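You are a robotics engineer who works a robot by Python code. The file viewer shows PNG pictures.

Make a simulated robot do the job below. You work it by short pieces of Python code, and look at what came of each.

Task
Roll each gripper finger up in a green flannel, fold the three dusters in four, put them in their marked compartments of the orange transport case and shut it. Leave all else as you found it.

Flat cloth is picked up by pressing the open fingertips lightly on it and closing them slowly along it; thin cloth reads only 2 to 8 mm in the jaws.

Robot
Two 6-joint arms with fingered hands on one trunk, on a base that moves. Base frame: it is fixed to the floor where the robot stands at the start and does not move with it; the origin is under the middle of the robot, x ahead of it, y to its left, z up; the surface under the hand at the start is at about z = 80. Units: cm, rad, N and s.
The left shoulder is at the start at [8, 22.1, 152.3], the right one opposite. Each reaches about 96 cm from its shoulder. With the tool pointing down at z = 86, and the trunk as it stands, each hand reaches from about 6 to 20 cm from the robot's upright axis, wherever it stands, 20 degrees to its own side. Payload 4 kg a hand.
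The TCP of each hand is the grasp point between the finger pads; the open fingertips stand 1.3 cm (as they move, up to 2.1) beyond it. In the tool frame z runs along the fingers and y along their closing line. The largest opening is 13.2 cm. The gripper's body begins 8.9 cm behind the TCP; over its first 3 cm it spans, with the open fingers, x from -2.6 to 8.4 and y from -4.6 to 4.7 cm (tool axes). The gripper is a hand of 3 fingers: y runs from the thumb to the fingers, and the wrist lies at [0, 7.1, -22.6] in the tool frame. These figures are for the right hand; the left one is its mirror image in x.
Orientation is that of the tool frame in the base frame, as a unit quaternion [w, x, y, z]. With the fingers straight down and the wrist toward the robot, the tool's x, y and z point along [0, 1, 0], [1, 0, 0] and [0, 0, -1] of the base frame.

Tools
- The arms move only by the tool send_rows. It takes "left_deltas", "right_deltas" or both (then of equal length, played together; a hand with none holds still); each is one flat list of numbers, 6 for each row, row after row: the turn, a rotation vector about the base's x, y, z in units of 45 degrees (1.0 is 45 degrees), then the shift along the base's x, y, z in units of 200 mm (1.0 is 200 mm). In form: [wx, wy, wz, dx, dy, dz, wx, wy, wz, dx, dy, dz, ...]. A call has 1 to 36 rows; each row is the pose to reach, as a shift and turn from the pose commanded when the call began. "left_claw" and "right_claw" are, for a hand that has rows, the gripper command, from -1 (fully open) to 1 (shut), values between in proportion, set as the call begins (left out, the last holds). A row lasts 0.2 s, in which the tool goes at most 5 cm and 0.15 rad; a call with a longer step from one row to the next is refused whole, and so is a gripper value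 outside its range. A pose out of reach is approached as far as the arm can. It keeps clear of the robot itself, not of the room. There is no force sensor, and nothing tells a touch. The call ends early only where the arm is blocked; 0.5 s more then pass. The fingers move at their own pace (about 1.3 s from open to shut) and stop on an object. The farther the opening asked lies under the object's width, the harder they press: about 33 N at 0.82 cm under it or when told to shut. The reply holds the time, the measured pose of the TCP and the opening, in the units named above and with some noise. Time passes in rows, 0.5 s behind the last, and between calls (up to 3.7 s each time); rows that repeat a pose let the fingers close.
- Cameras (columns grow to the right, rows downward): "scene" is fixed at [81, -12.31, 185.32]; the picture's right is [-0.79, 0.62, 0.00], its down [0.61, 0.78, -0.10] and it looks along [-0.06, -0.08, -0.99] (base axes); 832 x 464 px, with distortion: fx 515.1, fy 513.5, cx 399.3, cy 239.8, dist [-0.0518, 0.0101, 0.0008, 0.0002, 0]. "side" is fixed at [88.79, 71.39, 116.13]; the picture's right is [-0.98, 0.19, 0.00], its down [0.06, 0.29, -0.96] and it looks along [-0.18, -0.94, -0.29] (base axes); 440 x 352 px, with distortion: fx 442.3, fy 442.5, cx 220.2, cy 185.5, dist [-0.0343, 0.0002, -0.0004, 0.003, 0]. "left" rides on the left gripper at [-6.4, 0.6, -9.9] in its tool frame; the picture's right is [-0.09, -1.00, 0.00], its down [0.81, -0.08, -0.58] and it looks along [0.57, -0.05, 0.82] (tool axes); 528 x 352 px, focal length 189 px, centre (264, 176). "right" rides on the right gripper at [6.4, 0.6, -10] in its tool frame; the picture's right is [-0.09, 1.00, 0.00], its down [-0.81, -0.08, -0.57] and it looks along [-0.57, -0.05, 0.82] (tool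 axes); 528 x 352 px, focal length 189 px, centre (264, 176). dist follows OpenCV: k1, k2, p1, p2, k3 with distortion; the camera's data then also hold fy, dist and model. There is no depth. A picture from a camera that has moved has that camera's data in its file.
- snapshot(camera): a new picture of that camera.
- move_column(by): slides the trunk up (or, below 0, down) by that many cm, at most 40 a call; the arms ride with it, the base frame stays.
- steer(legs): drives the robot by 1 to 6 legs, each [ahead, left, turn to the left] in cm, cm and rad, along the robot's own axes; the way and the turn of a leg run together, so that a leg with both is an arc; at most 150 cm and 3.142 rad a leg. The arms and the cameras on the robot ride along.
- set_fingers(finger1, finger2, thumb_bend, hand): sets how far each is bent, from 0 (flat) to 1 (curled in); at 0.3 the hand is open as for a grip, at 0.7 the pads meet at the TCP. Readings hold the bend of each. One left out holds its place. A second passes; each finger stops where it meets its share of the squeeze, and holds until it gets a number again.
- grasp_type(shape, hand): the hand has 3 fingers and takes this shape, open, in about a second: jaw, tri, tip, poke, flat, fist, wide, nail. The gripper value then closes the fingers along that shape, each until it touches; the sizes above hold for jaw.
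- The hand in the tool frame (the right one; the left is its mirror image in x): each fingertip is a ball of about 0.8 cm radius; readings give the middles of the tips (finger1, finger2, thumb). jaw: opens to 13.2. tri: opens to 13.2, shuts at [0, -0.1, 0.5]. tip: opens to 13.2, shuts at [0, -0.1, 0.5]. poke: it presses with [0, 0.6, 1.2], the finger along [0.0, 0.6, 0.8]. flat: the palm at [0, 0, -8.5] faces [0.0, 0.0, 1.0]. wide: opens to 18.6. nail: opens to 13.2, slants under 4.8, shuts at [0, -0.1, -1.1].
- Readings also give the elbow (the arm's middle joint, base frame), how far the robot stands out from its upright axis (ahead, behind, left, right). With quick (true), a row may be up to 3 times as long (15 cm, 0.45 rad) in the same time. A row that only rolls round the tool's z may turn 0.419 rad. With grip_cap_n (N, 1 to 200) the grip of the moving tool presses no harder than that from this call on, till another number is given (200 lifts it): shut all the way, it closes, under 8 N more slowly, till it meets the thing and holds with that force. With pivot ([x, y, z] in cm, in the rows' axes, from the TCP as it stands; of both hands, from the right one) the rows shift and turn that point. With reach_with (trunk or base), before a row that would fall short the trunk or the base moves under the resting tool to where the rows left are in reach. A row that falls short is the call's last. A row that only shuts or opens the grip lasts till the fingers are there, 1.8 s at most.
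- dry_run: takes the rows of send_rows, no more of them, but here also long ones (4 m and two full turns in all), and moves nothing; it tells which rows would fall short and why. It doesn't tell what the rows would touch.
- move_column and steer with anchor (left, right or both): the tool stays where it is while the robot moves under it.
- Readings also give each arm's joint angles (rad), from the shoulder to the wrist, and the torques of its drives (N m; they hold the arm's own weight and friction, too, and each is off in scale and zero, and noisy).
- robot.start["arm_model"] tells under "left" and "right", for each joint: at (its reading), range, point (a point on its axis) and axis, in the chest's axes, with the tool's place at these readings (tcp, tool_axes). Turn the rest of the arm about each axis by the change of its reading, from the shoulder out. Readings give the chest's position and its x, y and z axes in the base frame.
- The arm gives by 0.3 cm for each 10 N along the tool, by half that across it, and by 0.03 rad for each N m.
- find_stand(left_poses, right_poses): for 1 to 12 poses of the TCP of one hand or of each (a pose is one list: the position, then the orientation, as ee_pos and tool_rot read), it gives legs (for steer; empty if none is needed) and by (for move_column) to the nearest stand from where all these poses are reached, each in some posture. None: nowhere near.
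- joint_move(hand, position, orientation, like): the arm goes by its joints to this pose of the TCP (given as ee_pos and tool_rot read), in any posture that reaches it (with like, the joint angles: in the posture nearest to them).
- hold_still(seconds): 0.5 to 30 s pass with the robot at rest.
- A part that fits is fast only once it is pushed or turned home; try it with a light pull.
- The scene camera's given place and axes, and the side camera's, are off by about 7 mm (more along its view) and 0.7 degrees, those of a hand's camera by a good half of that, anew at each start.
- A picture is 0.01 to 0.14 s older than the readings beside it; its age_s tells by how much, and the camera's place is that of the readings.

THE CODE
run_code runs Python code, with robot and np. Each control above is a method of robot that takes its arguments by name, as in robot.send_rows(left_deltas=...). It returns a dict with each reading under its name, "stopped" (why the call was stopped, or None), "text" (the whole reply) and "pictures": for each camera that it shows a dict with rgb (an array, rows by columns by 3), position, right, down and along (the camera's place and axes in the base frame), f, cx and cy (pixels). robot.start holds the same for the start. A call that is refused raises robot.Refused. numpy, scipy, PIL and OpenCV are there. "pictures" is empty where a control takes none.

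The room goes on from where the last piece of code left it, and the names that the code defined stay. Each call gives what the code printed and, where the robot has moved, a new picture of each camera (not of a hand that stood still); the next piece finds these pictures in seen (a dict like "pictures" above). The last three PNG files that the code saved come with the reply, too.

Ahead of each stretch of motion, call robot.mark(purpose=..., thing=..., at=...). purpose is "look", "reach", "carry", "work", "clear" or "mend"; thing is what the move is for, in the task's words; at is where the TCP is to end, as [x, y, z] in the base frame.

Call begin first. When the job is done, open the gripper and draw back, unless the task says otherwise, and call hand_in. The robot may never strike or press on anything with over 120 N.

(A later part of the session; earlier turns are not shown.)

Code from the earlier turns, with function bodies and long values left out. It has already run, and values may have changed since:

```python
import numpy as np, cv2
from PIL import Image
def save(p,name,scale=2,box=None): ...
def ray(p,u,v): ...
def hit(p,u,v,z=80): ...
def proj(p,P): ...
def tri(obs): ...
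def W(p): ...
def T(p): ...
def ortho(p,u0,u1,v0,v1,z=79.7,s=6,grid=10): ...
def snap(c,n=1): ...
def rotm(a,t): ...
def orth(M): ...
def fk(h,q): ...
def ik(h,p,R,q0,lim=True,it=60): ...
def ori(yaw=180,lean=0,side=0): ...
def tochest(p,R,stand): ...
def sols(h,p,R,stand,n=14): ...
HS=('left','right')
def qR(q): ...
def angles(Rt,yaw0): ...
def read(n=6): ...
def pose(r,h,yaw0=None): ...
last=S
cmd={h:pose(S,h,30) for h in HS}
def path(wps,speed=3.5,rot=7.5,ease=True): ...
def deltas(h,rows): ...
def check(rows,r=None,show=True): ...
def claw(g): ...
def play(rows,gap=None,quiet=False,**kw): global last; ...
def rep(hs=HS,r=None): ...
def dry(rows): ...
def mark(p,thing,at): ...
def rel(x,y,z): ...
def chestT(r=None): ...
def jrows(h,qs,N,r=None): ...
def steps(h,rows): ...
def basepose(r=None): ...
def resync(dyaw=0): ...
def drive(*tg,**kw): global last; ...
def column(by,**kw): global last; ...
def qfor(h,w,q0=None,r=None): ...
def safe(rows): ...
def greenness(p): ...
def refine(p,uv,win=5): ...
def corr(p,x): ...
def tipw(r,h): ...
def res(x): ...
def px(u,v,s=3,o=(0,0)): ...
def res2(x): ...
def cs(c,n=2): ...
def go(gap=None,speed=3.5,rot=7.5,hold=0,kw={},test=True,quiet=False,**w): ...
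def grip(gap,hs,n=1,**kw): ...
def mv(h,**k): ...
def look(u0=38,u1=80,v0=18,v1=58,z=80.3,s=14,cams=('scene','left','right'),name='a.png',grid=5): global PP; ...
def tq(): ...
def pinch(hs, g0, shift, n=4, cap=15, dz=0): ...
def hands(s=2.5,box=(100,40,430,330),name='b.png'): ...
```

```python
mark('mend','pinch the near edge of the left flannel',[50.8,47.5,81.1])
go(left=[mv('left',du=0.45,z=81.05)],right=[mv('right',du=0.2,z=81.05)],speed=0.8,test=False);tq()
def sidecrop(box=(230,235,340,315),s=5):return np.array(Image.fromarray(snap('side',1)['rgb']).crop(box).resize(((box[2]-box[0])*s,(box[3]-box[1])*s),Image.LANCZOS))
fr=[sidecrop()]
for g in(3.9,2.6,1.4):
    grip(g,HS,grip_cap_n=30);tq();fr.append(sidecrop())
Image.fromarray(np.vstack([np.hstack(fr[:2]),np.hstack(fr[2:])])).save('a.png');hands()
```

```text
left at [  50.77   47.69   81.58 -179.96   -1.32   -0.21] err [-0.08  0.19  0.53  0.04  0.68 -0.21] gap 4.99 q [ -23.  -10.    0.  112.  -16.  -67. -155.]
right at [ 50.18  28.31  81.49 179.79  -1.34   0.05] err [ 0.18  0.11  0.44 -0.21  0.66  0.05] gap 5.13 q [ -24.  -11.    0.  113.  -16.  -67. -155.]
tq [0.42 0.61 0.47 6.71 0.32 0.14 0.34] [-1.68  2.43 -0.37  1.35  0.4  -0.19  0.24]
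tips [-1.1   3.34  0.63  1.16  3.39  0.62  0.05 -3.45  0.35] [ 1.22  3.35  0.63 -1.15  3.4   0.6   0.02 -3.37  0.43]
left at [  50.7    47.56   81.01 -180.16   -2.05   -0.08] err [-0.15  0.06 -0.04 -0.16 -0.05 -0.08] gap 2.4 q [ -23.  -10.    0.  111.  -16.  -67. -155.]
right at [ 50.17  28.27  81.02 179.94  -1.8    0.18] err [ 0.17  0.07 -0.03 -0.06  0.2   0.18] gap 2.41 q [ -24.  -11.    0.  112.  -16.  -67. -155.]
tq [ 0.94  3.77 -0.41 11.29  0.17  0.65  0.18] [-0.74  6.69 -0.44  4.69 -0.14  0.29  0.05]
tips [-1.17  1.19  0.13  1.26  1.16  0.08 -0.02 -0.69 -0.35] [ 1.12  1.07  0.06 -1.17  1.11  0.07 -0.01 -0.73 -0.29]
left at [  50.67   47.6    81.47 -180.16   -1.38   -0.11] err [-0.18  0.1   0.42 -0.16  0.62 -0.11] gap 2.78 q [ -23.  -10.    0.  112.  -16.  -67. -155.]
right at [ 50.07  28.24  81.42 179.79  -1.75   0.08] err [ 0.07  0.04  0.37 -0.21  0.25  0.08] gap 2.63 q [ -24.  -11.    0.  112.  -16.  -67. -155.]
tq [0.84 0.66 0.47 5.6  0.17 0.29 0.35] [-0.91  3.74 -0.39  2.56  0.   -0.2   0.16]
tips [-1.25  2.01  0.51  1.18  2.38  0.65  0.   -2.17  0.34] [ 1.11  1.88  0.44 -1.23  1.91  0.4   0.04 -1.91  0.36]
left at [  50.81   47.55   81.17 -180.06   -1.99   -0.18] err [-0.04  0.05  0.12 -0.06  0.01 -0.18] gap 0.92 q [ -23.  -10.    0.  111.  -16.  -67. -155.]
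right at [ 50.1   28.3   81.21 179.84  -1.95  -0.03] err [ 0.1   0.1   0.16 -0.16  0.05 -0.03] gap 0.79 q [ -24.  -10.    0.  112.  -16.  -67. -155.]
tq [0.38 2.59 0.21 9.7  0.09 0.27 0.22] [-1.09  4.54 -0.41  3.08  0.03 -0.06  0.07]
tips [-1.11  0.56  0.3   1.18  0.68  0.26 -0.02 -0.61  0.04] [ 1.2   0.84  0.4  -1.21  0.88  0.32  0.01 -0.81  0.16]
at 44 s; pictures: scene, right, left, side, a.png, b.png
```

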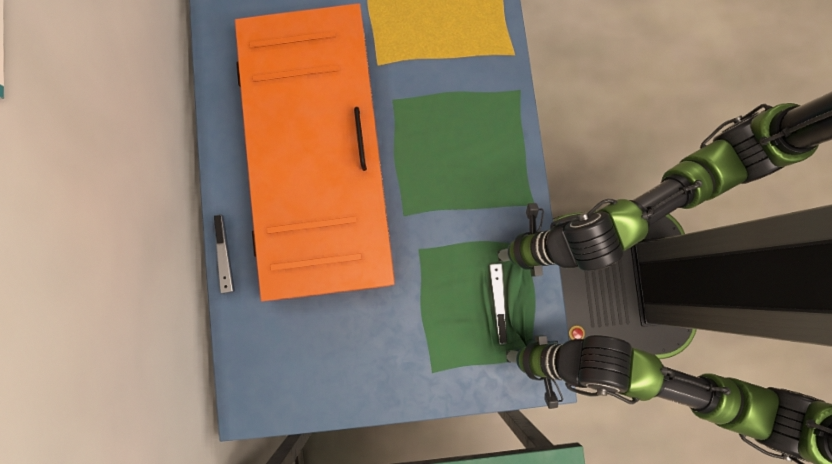

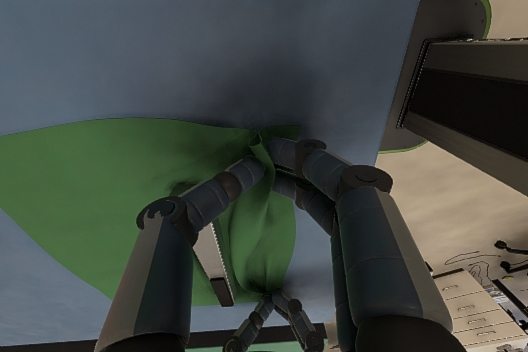

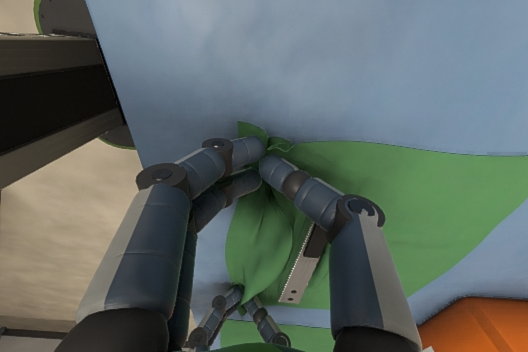

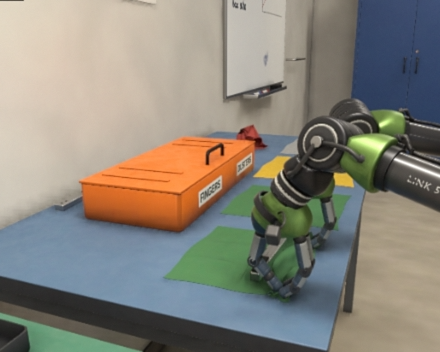

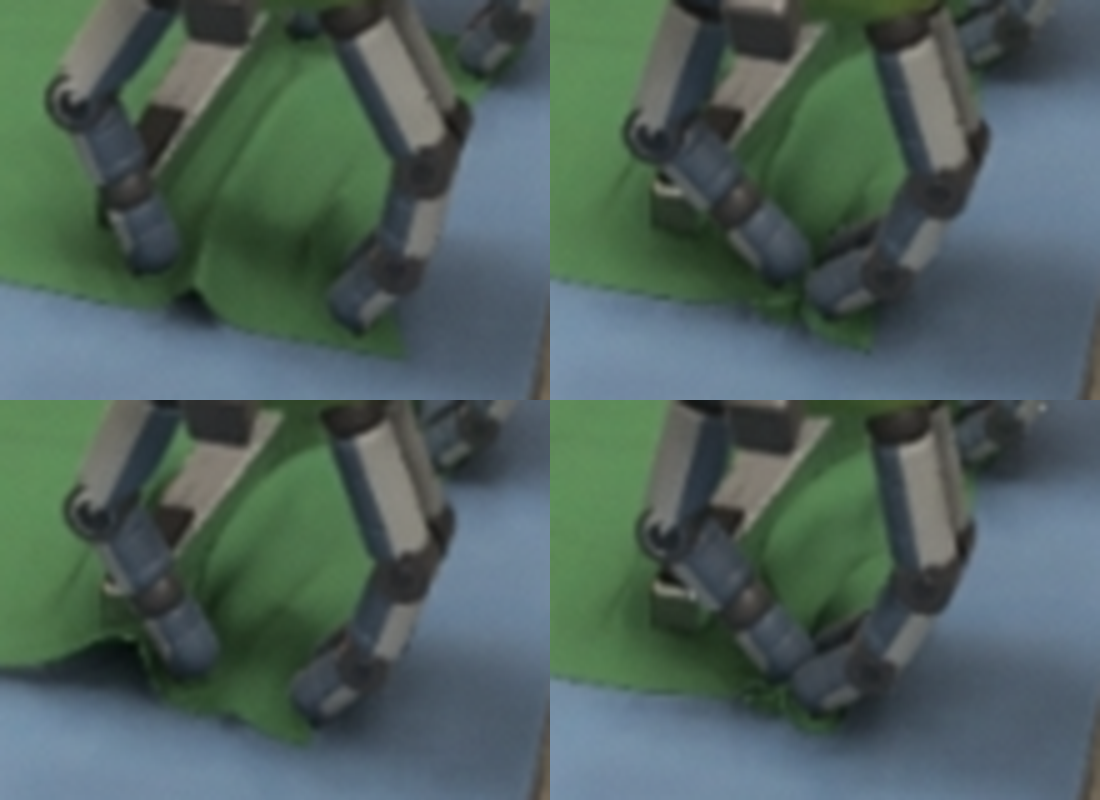

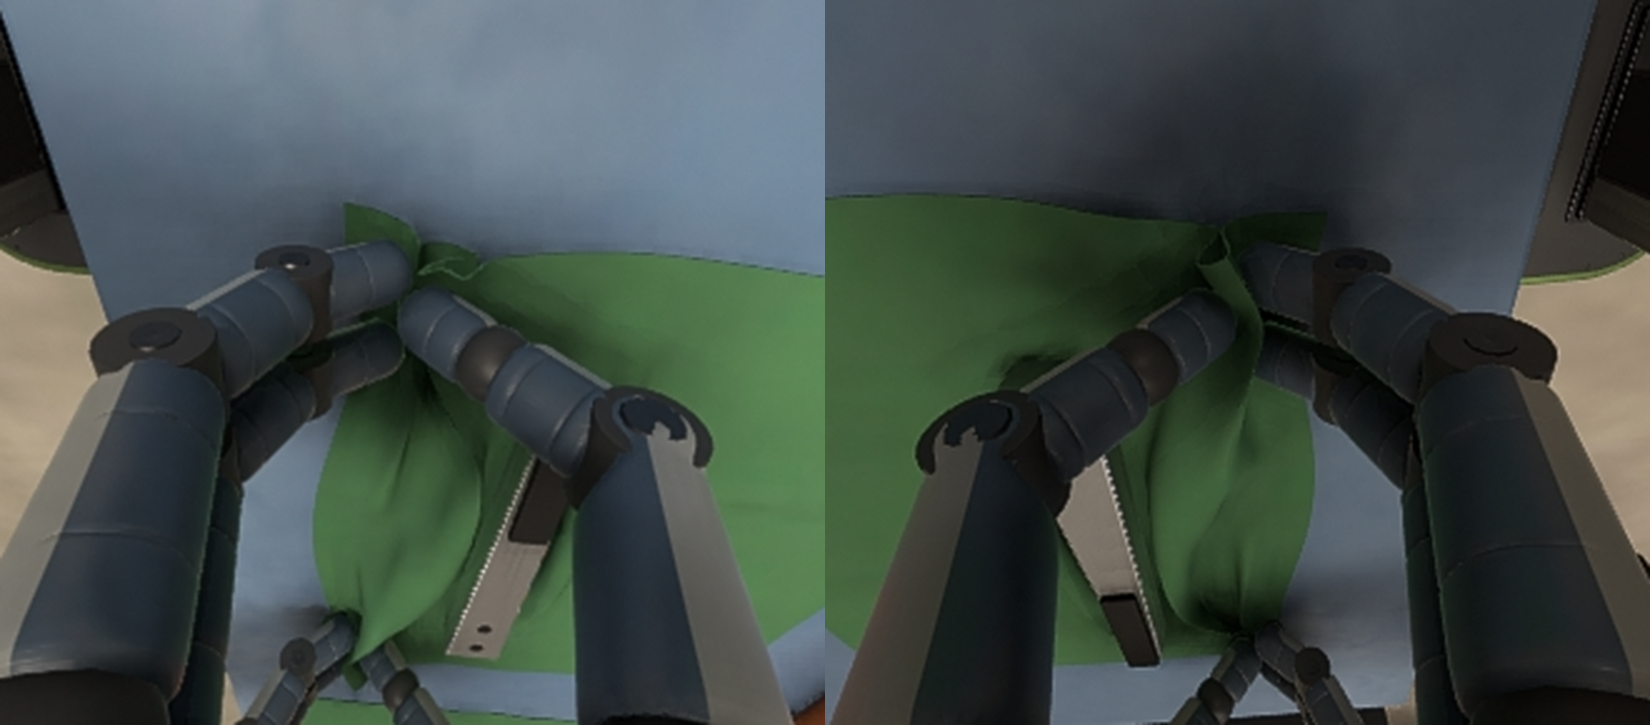

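```python
grip(0,HS,grip_cap_n=30);tq()
mark('work','lift the near edge of the left flannel over the finger',[51.3,47.5,84])
go(left=[mv('left',du=0.8,z=84,lean=0)],right=[mv('right',du=1.2,z=84,lean=0)],speed=0.8,test=False);tq()
hands();save(snap('side',3),'a.png',9,(220,220,350,320))
```

```text
left at [  50.85   47.55   81.19 -180.06   -1.99   -0.18] err [ 0.    0.05  0.14 -0.06  0.01 -0.18] gap 0.48 q [ -23.  -10.    0.  112.  -16.  -67. -155.]
right at [ 50.03  28.19  81.15 179.94  -2.     0.07] err [ 0.03 -0.01  0.1  -0.06 -0.    0.07] gap 0.46 q [ -24.  -11.    0.  112.  -16.  -67. -155.]
tq [ 0.69  2.19 -0.35  8.29  0.25  0.45  0.24] [-1.06  5.02 -0.35  3.21 -0.19  0.22  0.09]
tips [-1.15  0.4   0.25  1.22  0.49  0.26  0.02 -0.44  0.06] [ 1.23  0.59  0.33 -1.19  0.56  0.34  0.   -0.35  0.1 ]
left at [  51.62   47.54   83.87 -180.06   -0.41    0.03] err [-0.03  0.04 -0.13 -0.06 -0.41  0.03] gap 0.25 q [ -23.   -9.    0.  115.  -16.  -69. -156.]
right at [ 51.23  28.25  84.   179.94  -0.01   0.26] err [ 0.03  0.05  0.   -0.06 -0.01  0.26] gap 0.45 q [ -23.  -10.    0.  116.  -16.  -69. -156.]
tq [ 0.74  4.04 -0.02 12.33 -0.01  0.64  0.21] [-0.83  7.03 -0.32  5.24 -0.24  0.27  0.04]
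tips [-1.2   0.16  0.17  1.17  0.11  0.17 -0.03  0.01 -0.16] [ 1.26  0.55  0.3  -1.19  0.56  0.34  0.   -0.35  0.1 ]
at 46 s; pictures: scene, right, left, side, b.png, a.png
```

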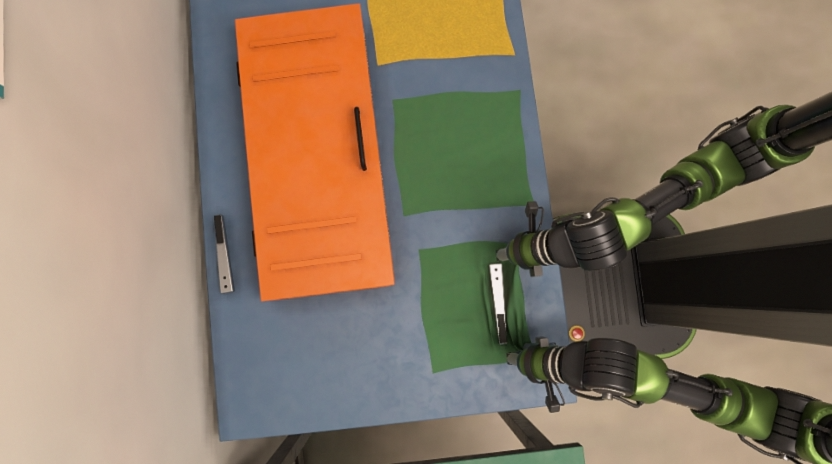

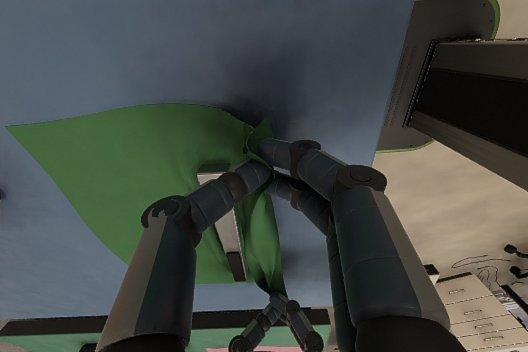

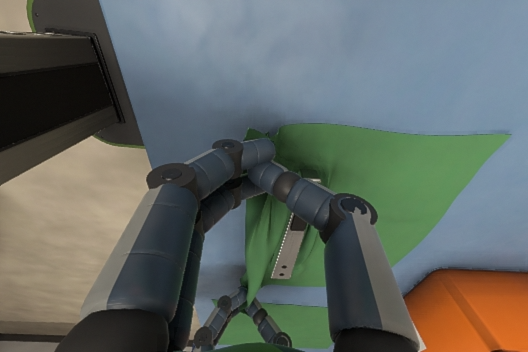

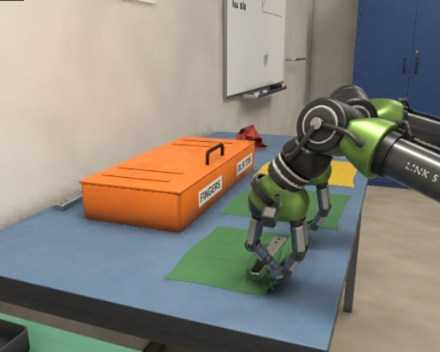

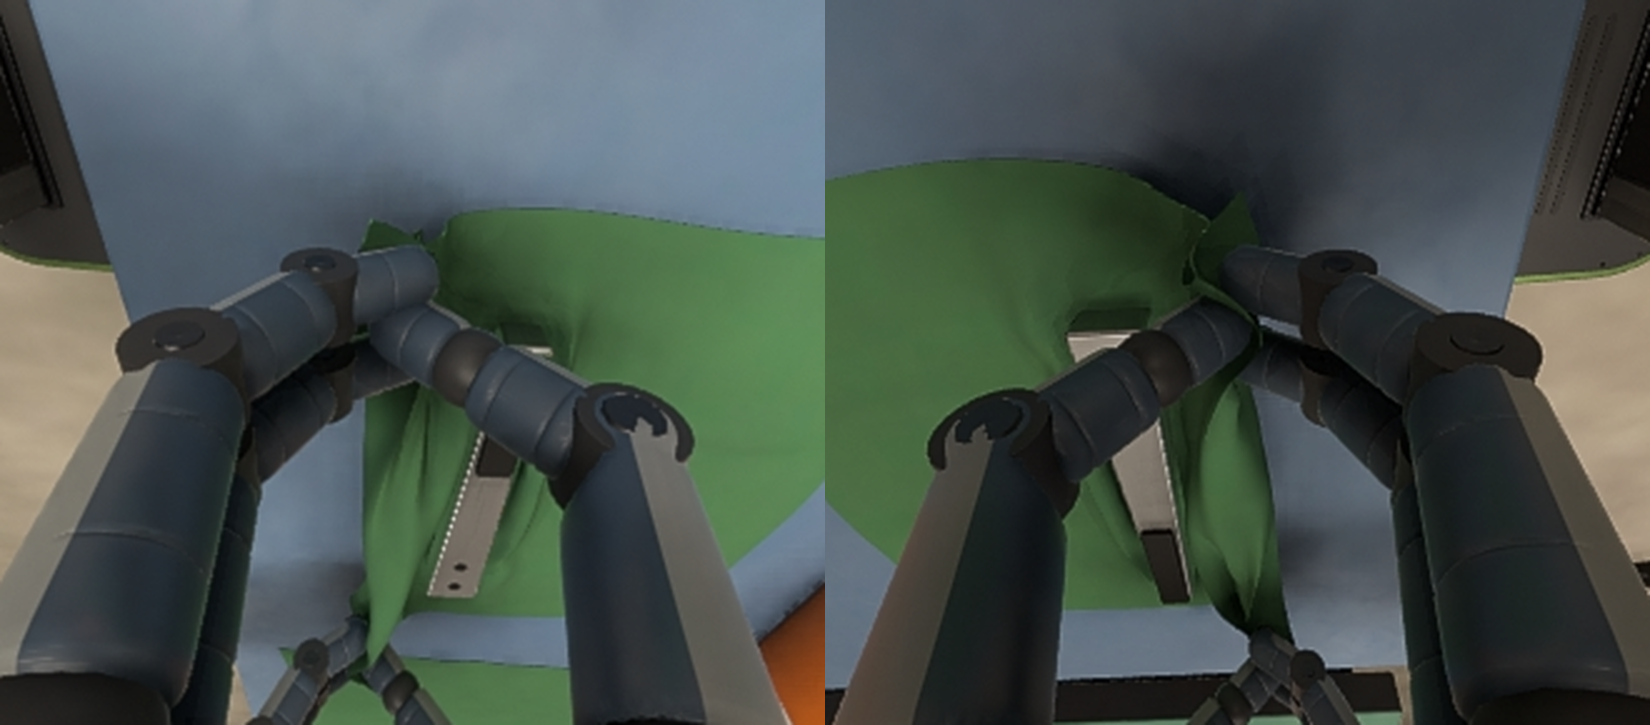

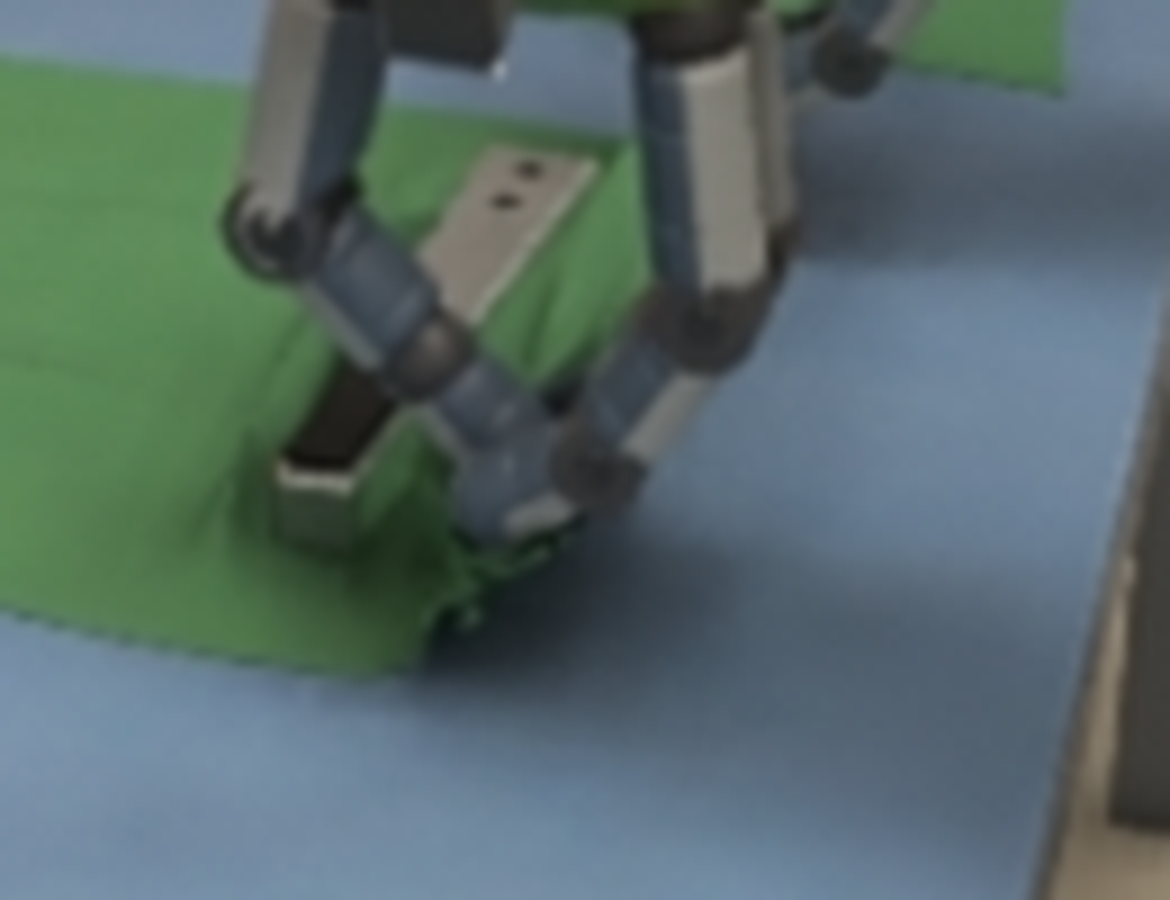

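```python
mark('work','fold the near edge of the left flannel over the finger',[58.3,47.5,83.6])
go(left=[mv('left',u=53.5,z=85.4,lean=-8),mv('left',u=56.5,z=85.2,lean=-18),mv('left',u=58.4,z=83.8,lean=-26)],
   right=[mv('right',u=53.3,z=85.4,lean=-8),mv('right',u=56.5,z=85.2,lean=-18),mv('right',u=58.4,z=83.8,lean=-26)],speed=1.0,rot=4);tq()
hands();save(snap('side',3),'a.png',9,(200,220,330,320))
```

```text
left at [  58.33   47.57   83.67 -180.03  -26.17   -0.18] err [-0.07  0.07 -0.13 -0.03 -0.17 -0.18] gap 0.21 q [ -15.   16.    0.   87.   -4.  -90. -165.]
right at [ 58.43  28.42  83.84 179.93 -25.81  -0.12] err [ 0.03  0.22  0.04 -0.07  0.19 -0.12] gap 0.45 q [ -15.   16.    0.   87.   -4.  -89. -166.]
tq [ 0.92  9.72 -0.15 11.61  0.1   0.31  0.25] [-0.83 15.59 -0.44  4.39 -0.05  0.1   0.09]
tips [-1.2   0.16  0.17  1.17  0.11  0.17  0.07  0.11 -0.22] [ 1.26  0.55  0.3  -1.19  0.56  0.34  0.   -0.35  0.1 ]
at 49 s; pictures: scene, right, left, side, b.png, a.png
```

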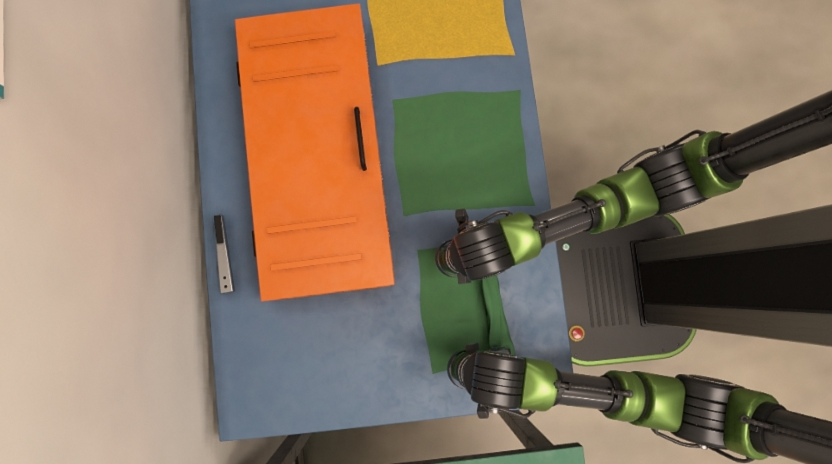

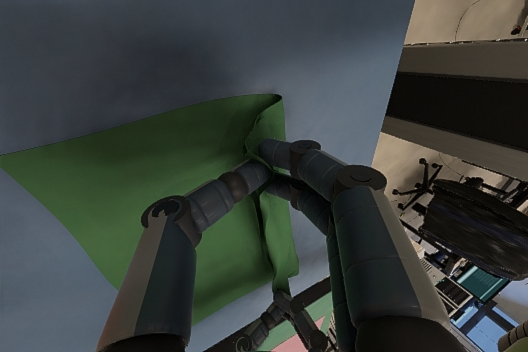

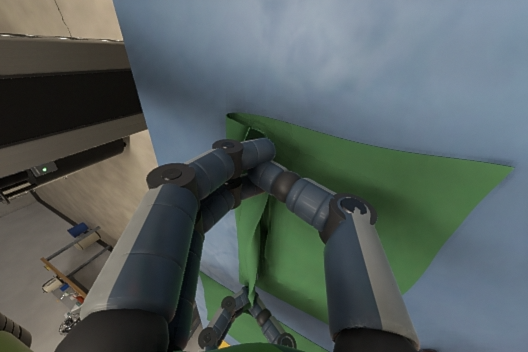

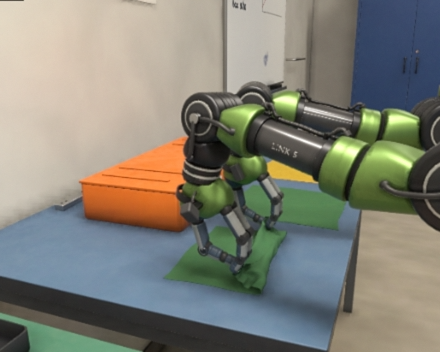

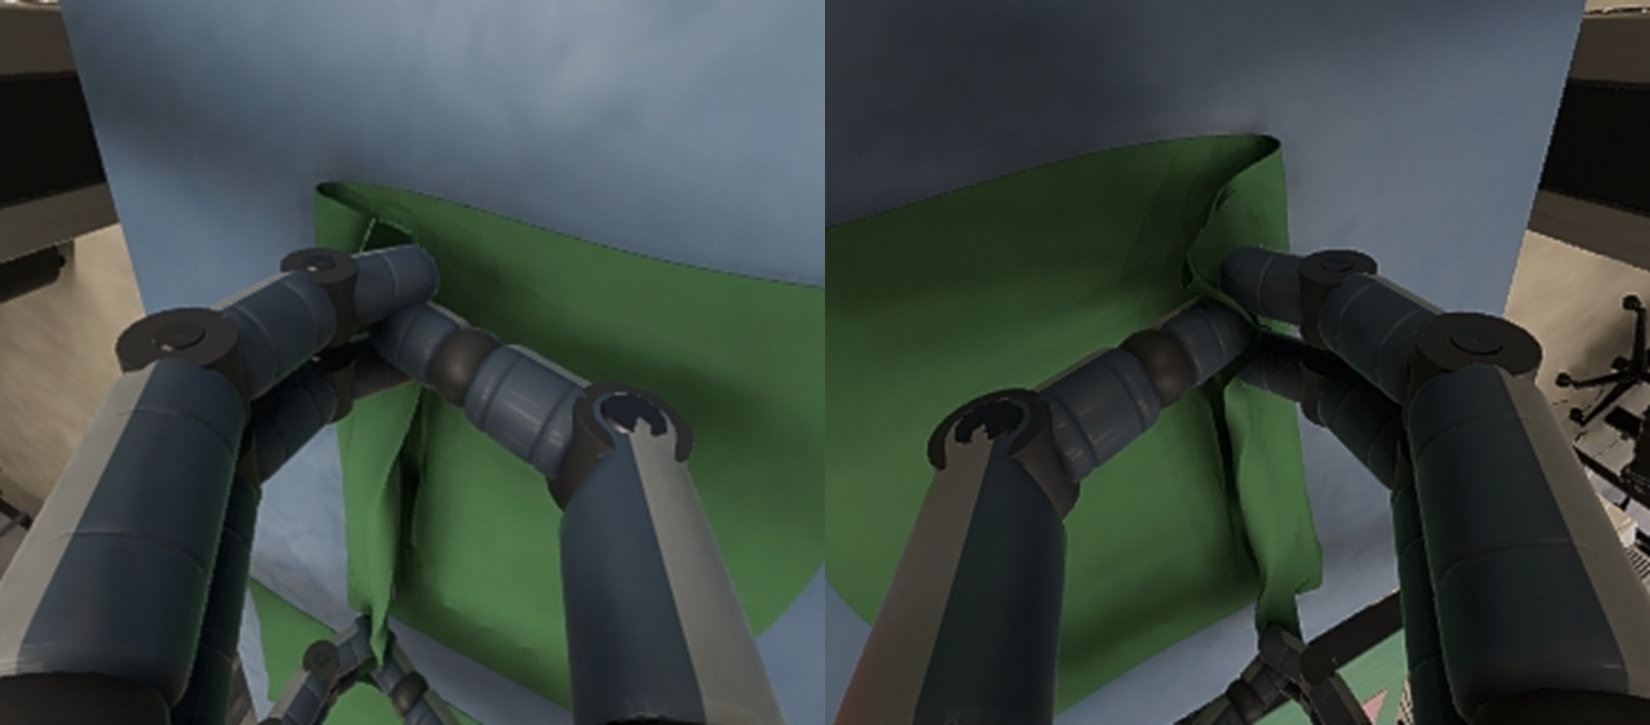

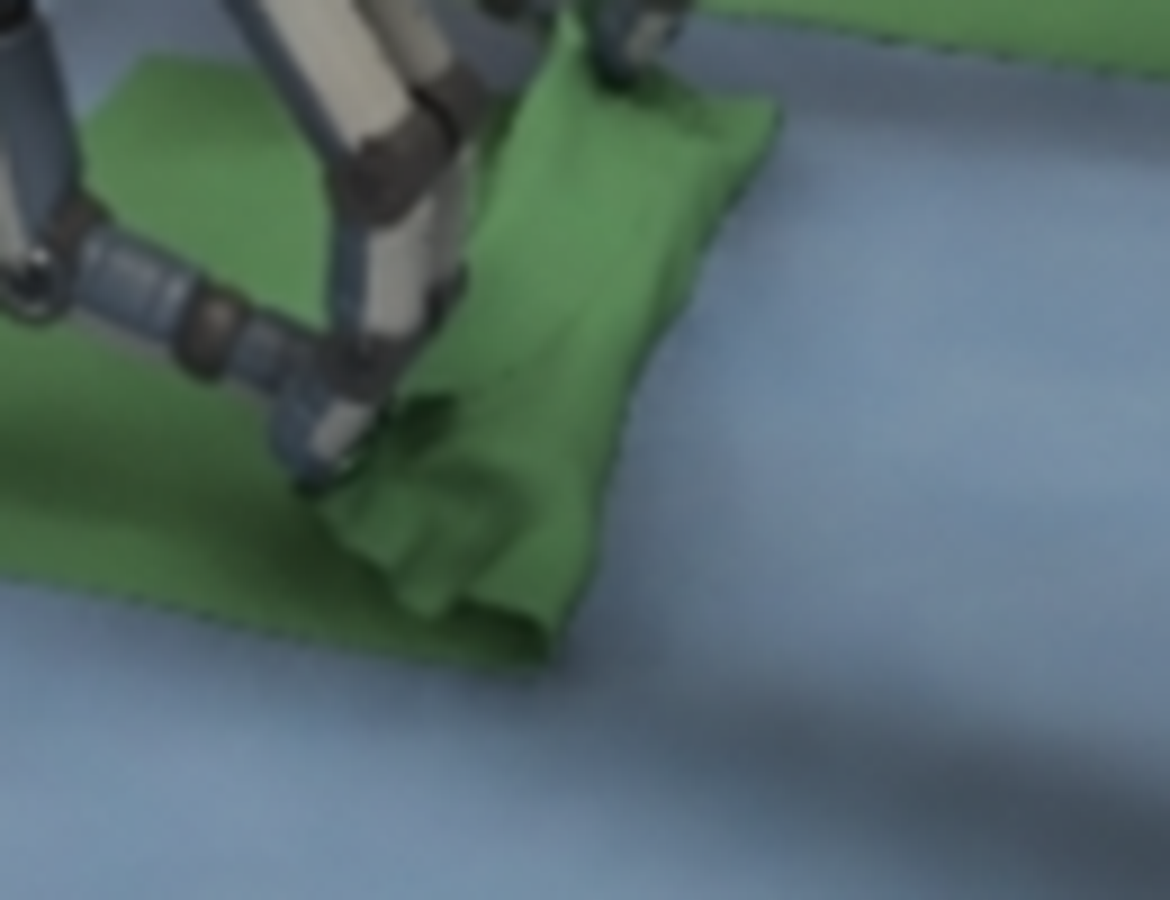

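```python
go(left=[mv('left',u=59.6,z=82.7)],right=[mv('right',u=59.6,z=82.7)],speed=0.8,test=False)
mark('clear','near edge of the left flannel',[63,47.5,87])
grip(2.6,HS)
go(left=[mv('left',u=60.3,v=48,z=85.5,lean=-20),mv('left',u=64,v=47,z=88,lean=0)],right=[mv('right',u=60.3,v=27.8,z=85.5,lean=-20),mv('right',u=64,v=28.6,z=88,lean=0)],speed=2)
look(44,80,20,56,s=16);save(snap('side',3),'b.png',9,(160,210,330,320))
```

```text
left at [  59.38   47.64   82.59 -180.03  -26.17   -0.18] err [-0.22  0.14 -0.11 -0.03 -0.17 -0.18] gap 0.21 q [ -15.   17.    0.   83.   -4.  -87. -165.]
right at [ 59.62  28.3   82.77 179.91 -25.9   -0.18] err [ 0.02  0.1   0.07 -0.09  0.1  -0.18] gap 0.45 q [ -15.   18.    0.   83.   -3.  -87. -166.]
left at [  59.35   47.67   82.63 -180.03  -26.17   -0.18] err [-0.25  0.17 -0.07 -0.03 -0.17 -0.18] gap 2.53 q [ -15.   17.    0.   83.   -4.  -87. -165.]
right at [ 59.62  28.3   82.76 179.91 -25.9   -0.18] err [ 0.02  0.1   0.06 -0.09  0.1  -0.18] gap 2.59 q [ -15.   18.    0.   83.   -3.  -87. -166.]
left at [  63.93   47.04   87.82 -179.96   -0.3    -0.17] err [-0.07  0.04 -0.18  0.04 -0.3  -0.17] gap 2.53 q [ -17.   10.    0.  101.  -12.  -73. -163.]
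right at [ 63.87  28.76  88.   179.79  -0.17   0.3 ] err [-0.13  0.16  0.   -0.21 -0.17  0.3 ] gap 2.6 q [ -17.   10.    0.  101.  -12.  -72. -163.]
at 53 s; pictures: scene, right, left, side, a.png, b.png
```

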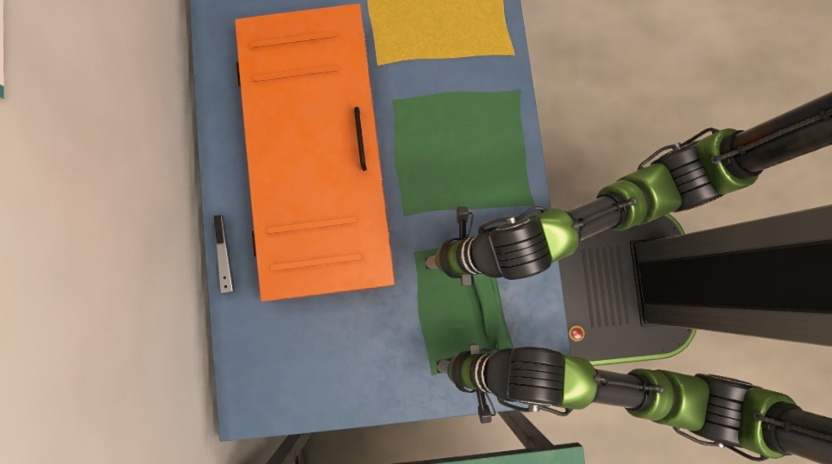

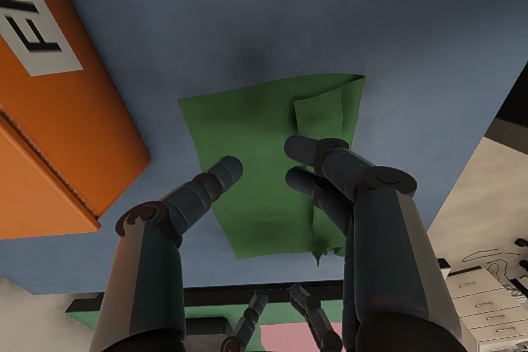

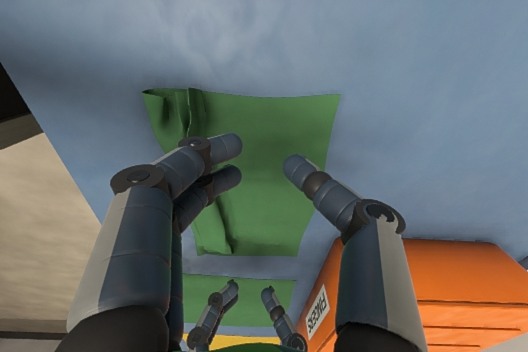

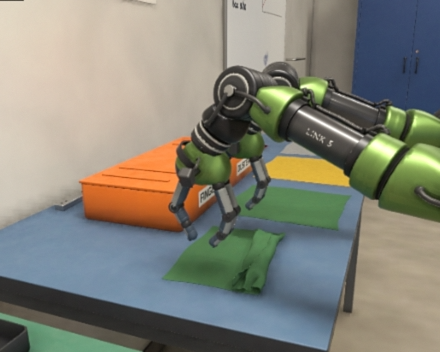

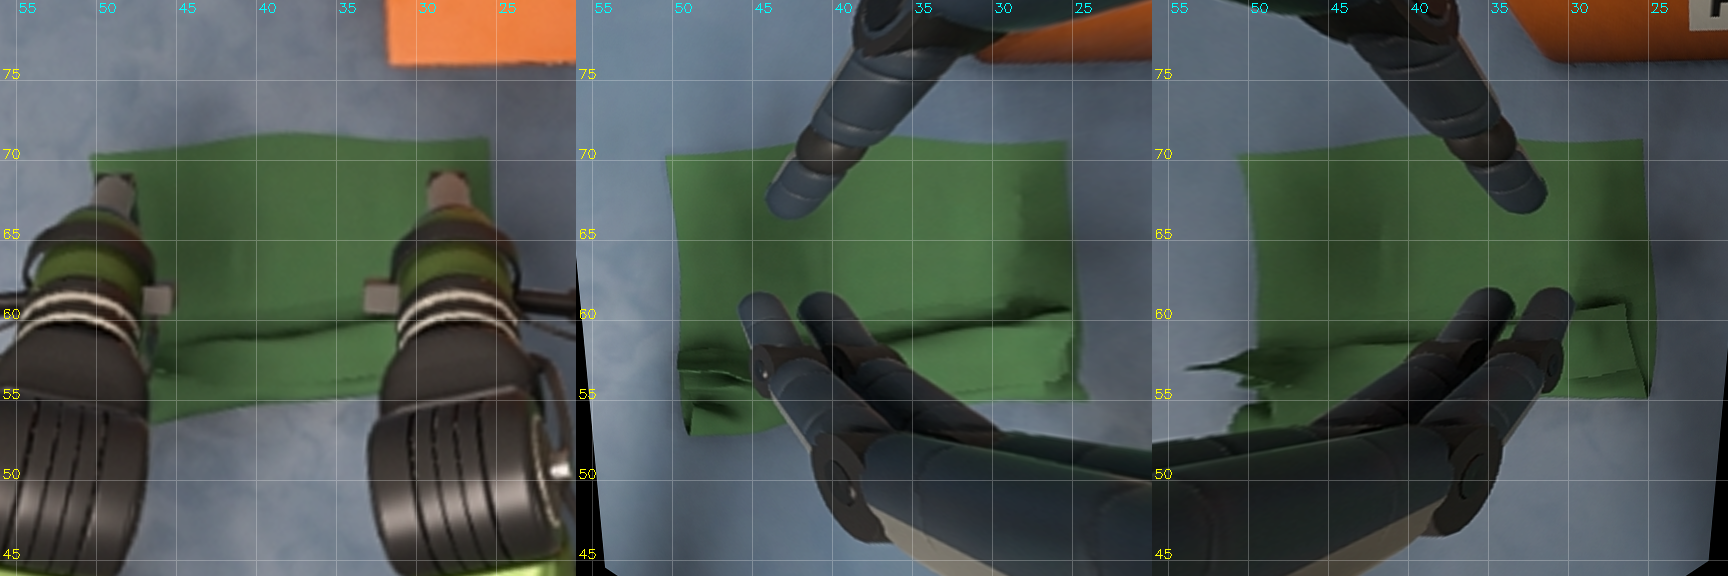

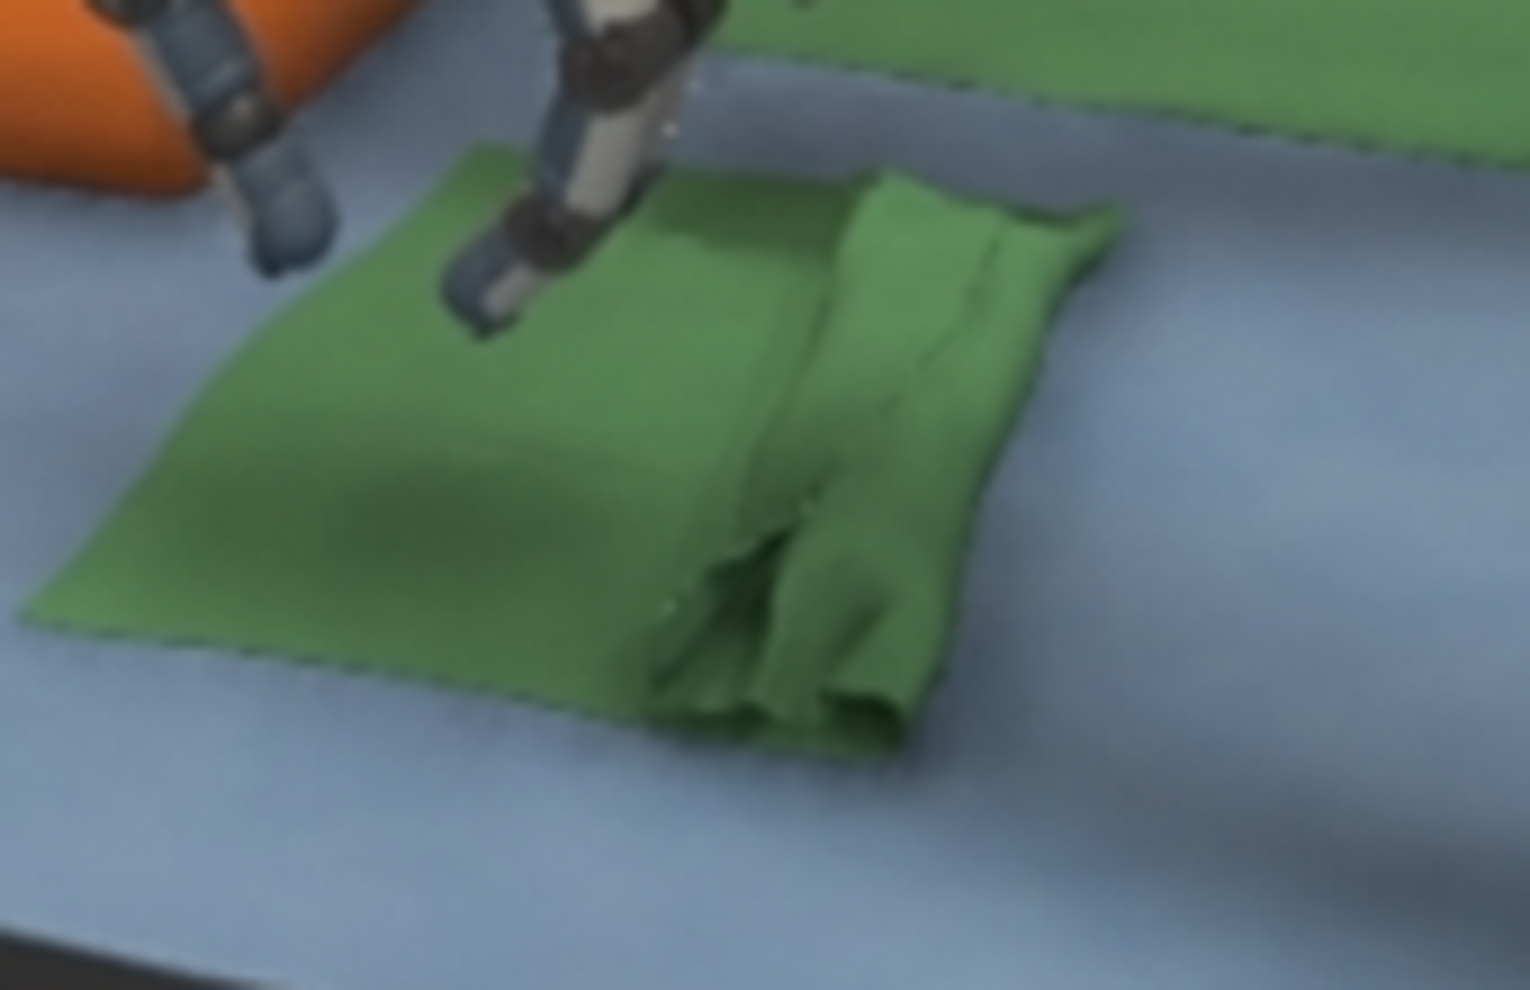

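```python
mark('reach','far edge of the left flannel',[67.6,46.5,81.2])
go(left=[[67.3,46.5,84,-180,-1.5,0],[67.5,46.5,82,-180,-1.5,0],[67.5,46.5,81.15,-180,-1.5,0]],right=[[67.6,29.3,84,180,-1.5,0],[67.9,29.3,82,180,-1.5,0],[67.9,29.3,81.15,180,-1.5,0]],gap=3.6,speed=[2.5,1.5,0.7]);tq()
hands(name='a.png')
mark('work','pinch the far edge of the left flannel',[65.5,46.5,81.2])
rows={h:np.array([mv(h,du=-d) for d in(0.8,1.5,2.0,2.0,2.0,2.0)]) for h in HS}
t0=last['t'];play(rows,0,grip_cap_n=7.5);tq();print(last['t']-t0)
hands();save(snap('side',3),'c.png',9,(160,210,330,320))
```

```text
left at [  67.68   46.5    81.51 -180.06   -0.81   -0.19] err [ 0.18  0.    0.36 -0.06  0.69 -0.19] gap 3.59 q [ -17.   14.    0.   84.  -12.  -61. -161.]
right at [ 68.01  29.33  81.47 180.04  -0.92   0.01] err [0.11 0.03 0.32 0.04 0.58 0.01] gap 3.61 q [ -17.   15.    0.   83.  -12.  -61. -161.]
tq [ 0.59  6.78 -0.07  7.59  0.19 -0.01  0.18] [-0.65 11.07 -0.46  2.04 -0.11 -0.29  0.02]
tips [-1.23  2.61  0.53  1.22  2.6   0.55  0.03 -2.62  0.35] [ 1.09  2.57  0.51 -1.2   2.66  0.46 -0.05 -2.6   0.4 ]
left at [  65.66   46.63   81.64 -180.06   -0.81   -0.19] err [ 0.16  0.13  0.49 -0.06  0.69 -0.19] gap 0.0 q [ -17.   12.    0.   88.  -12.  -62. -160.]
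right at [ 66.01  29.39  81.59 179.94  -1.13   0.16] err [ 0.11  0.09  0.44 -0.06  0.37  0.16] gap 0.03 q [ -17.   12.    0.   87.  -12.  -62. -161.]
tq [ 1.25  5.34  0.24  7.05  0.09 -0.5   0.18] [-0.33  9.82 -0.32  1.53 -0.36  0.17 -0.01]
tips [-1.24  0.44  0.62  1.17  0.41  0.63  0.02 -1.06  0.37] [ 1.28  0.3   0.6  -1.2   0.29  0.57  0.01 -1.06  0.37]
1.8999999999999986
at 57 s; pictures: scene, right, left, side, a.png, b.png, c.png
```

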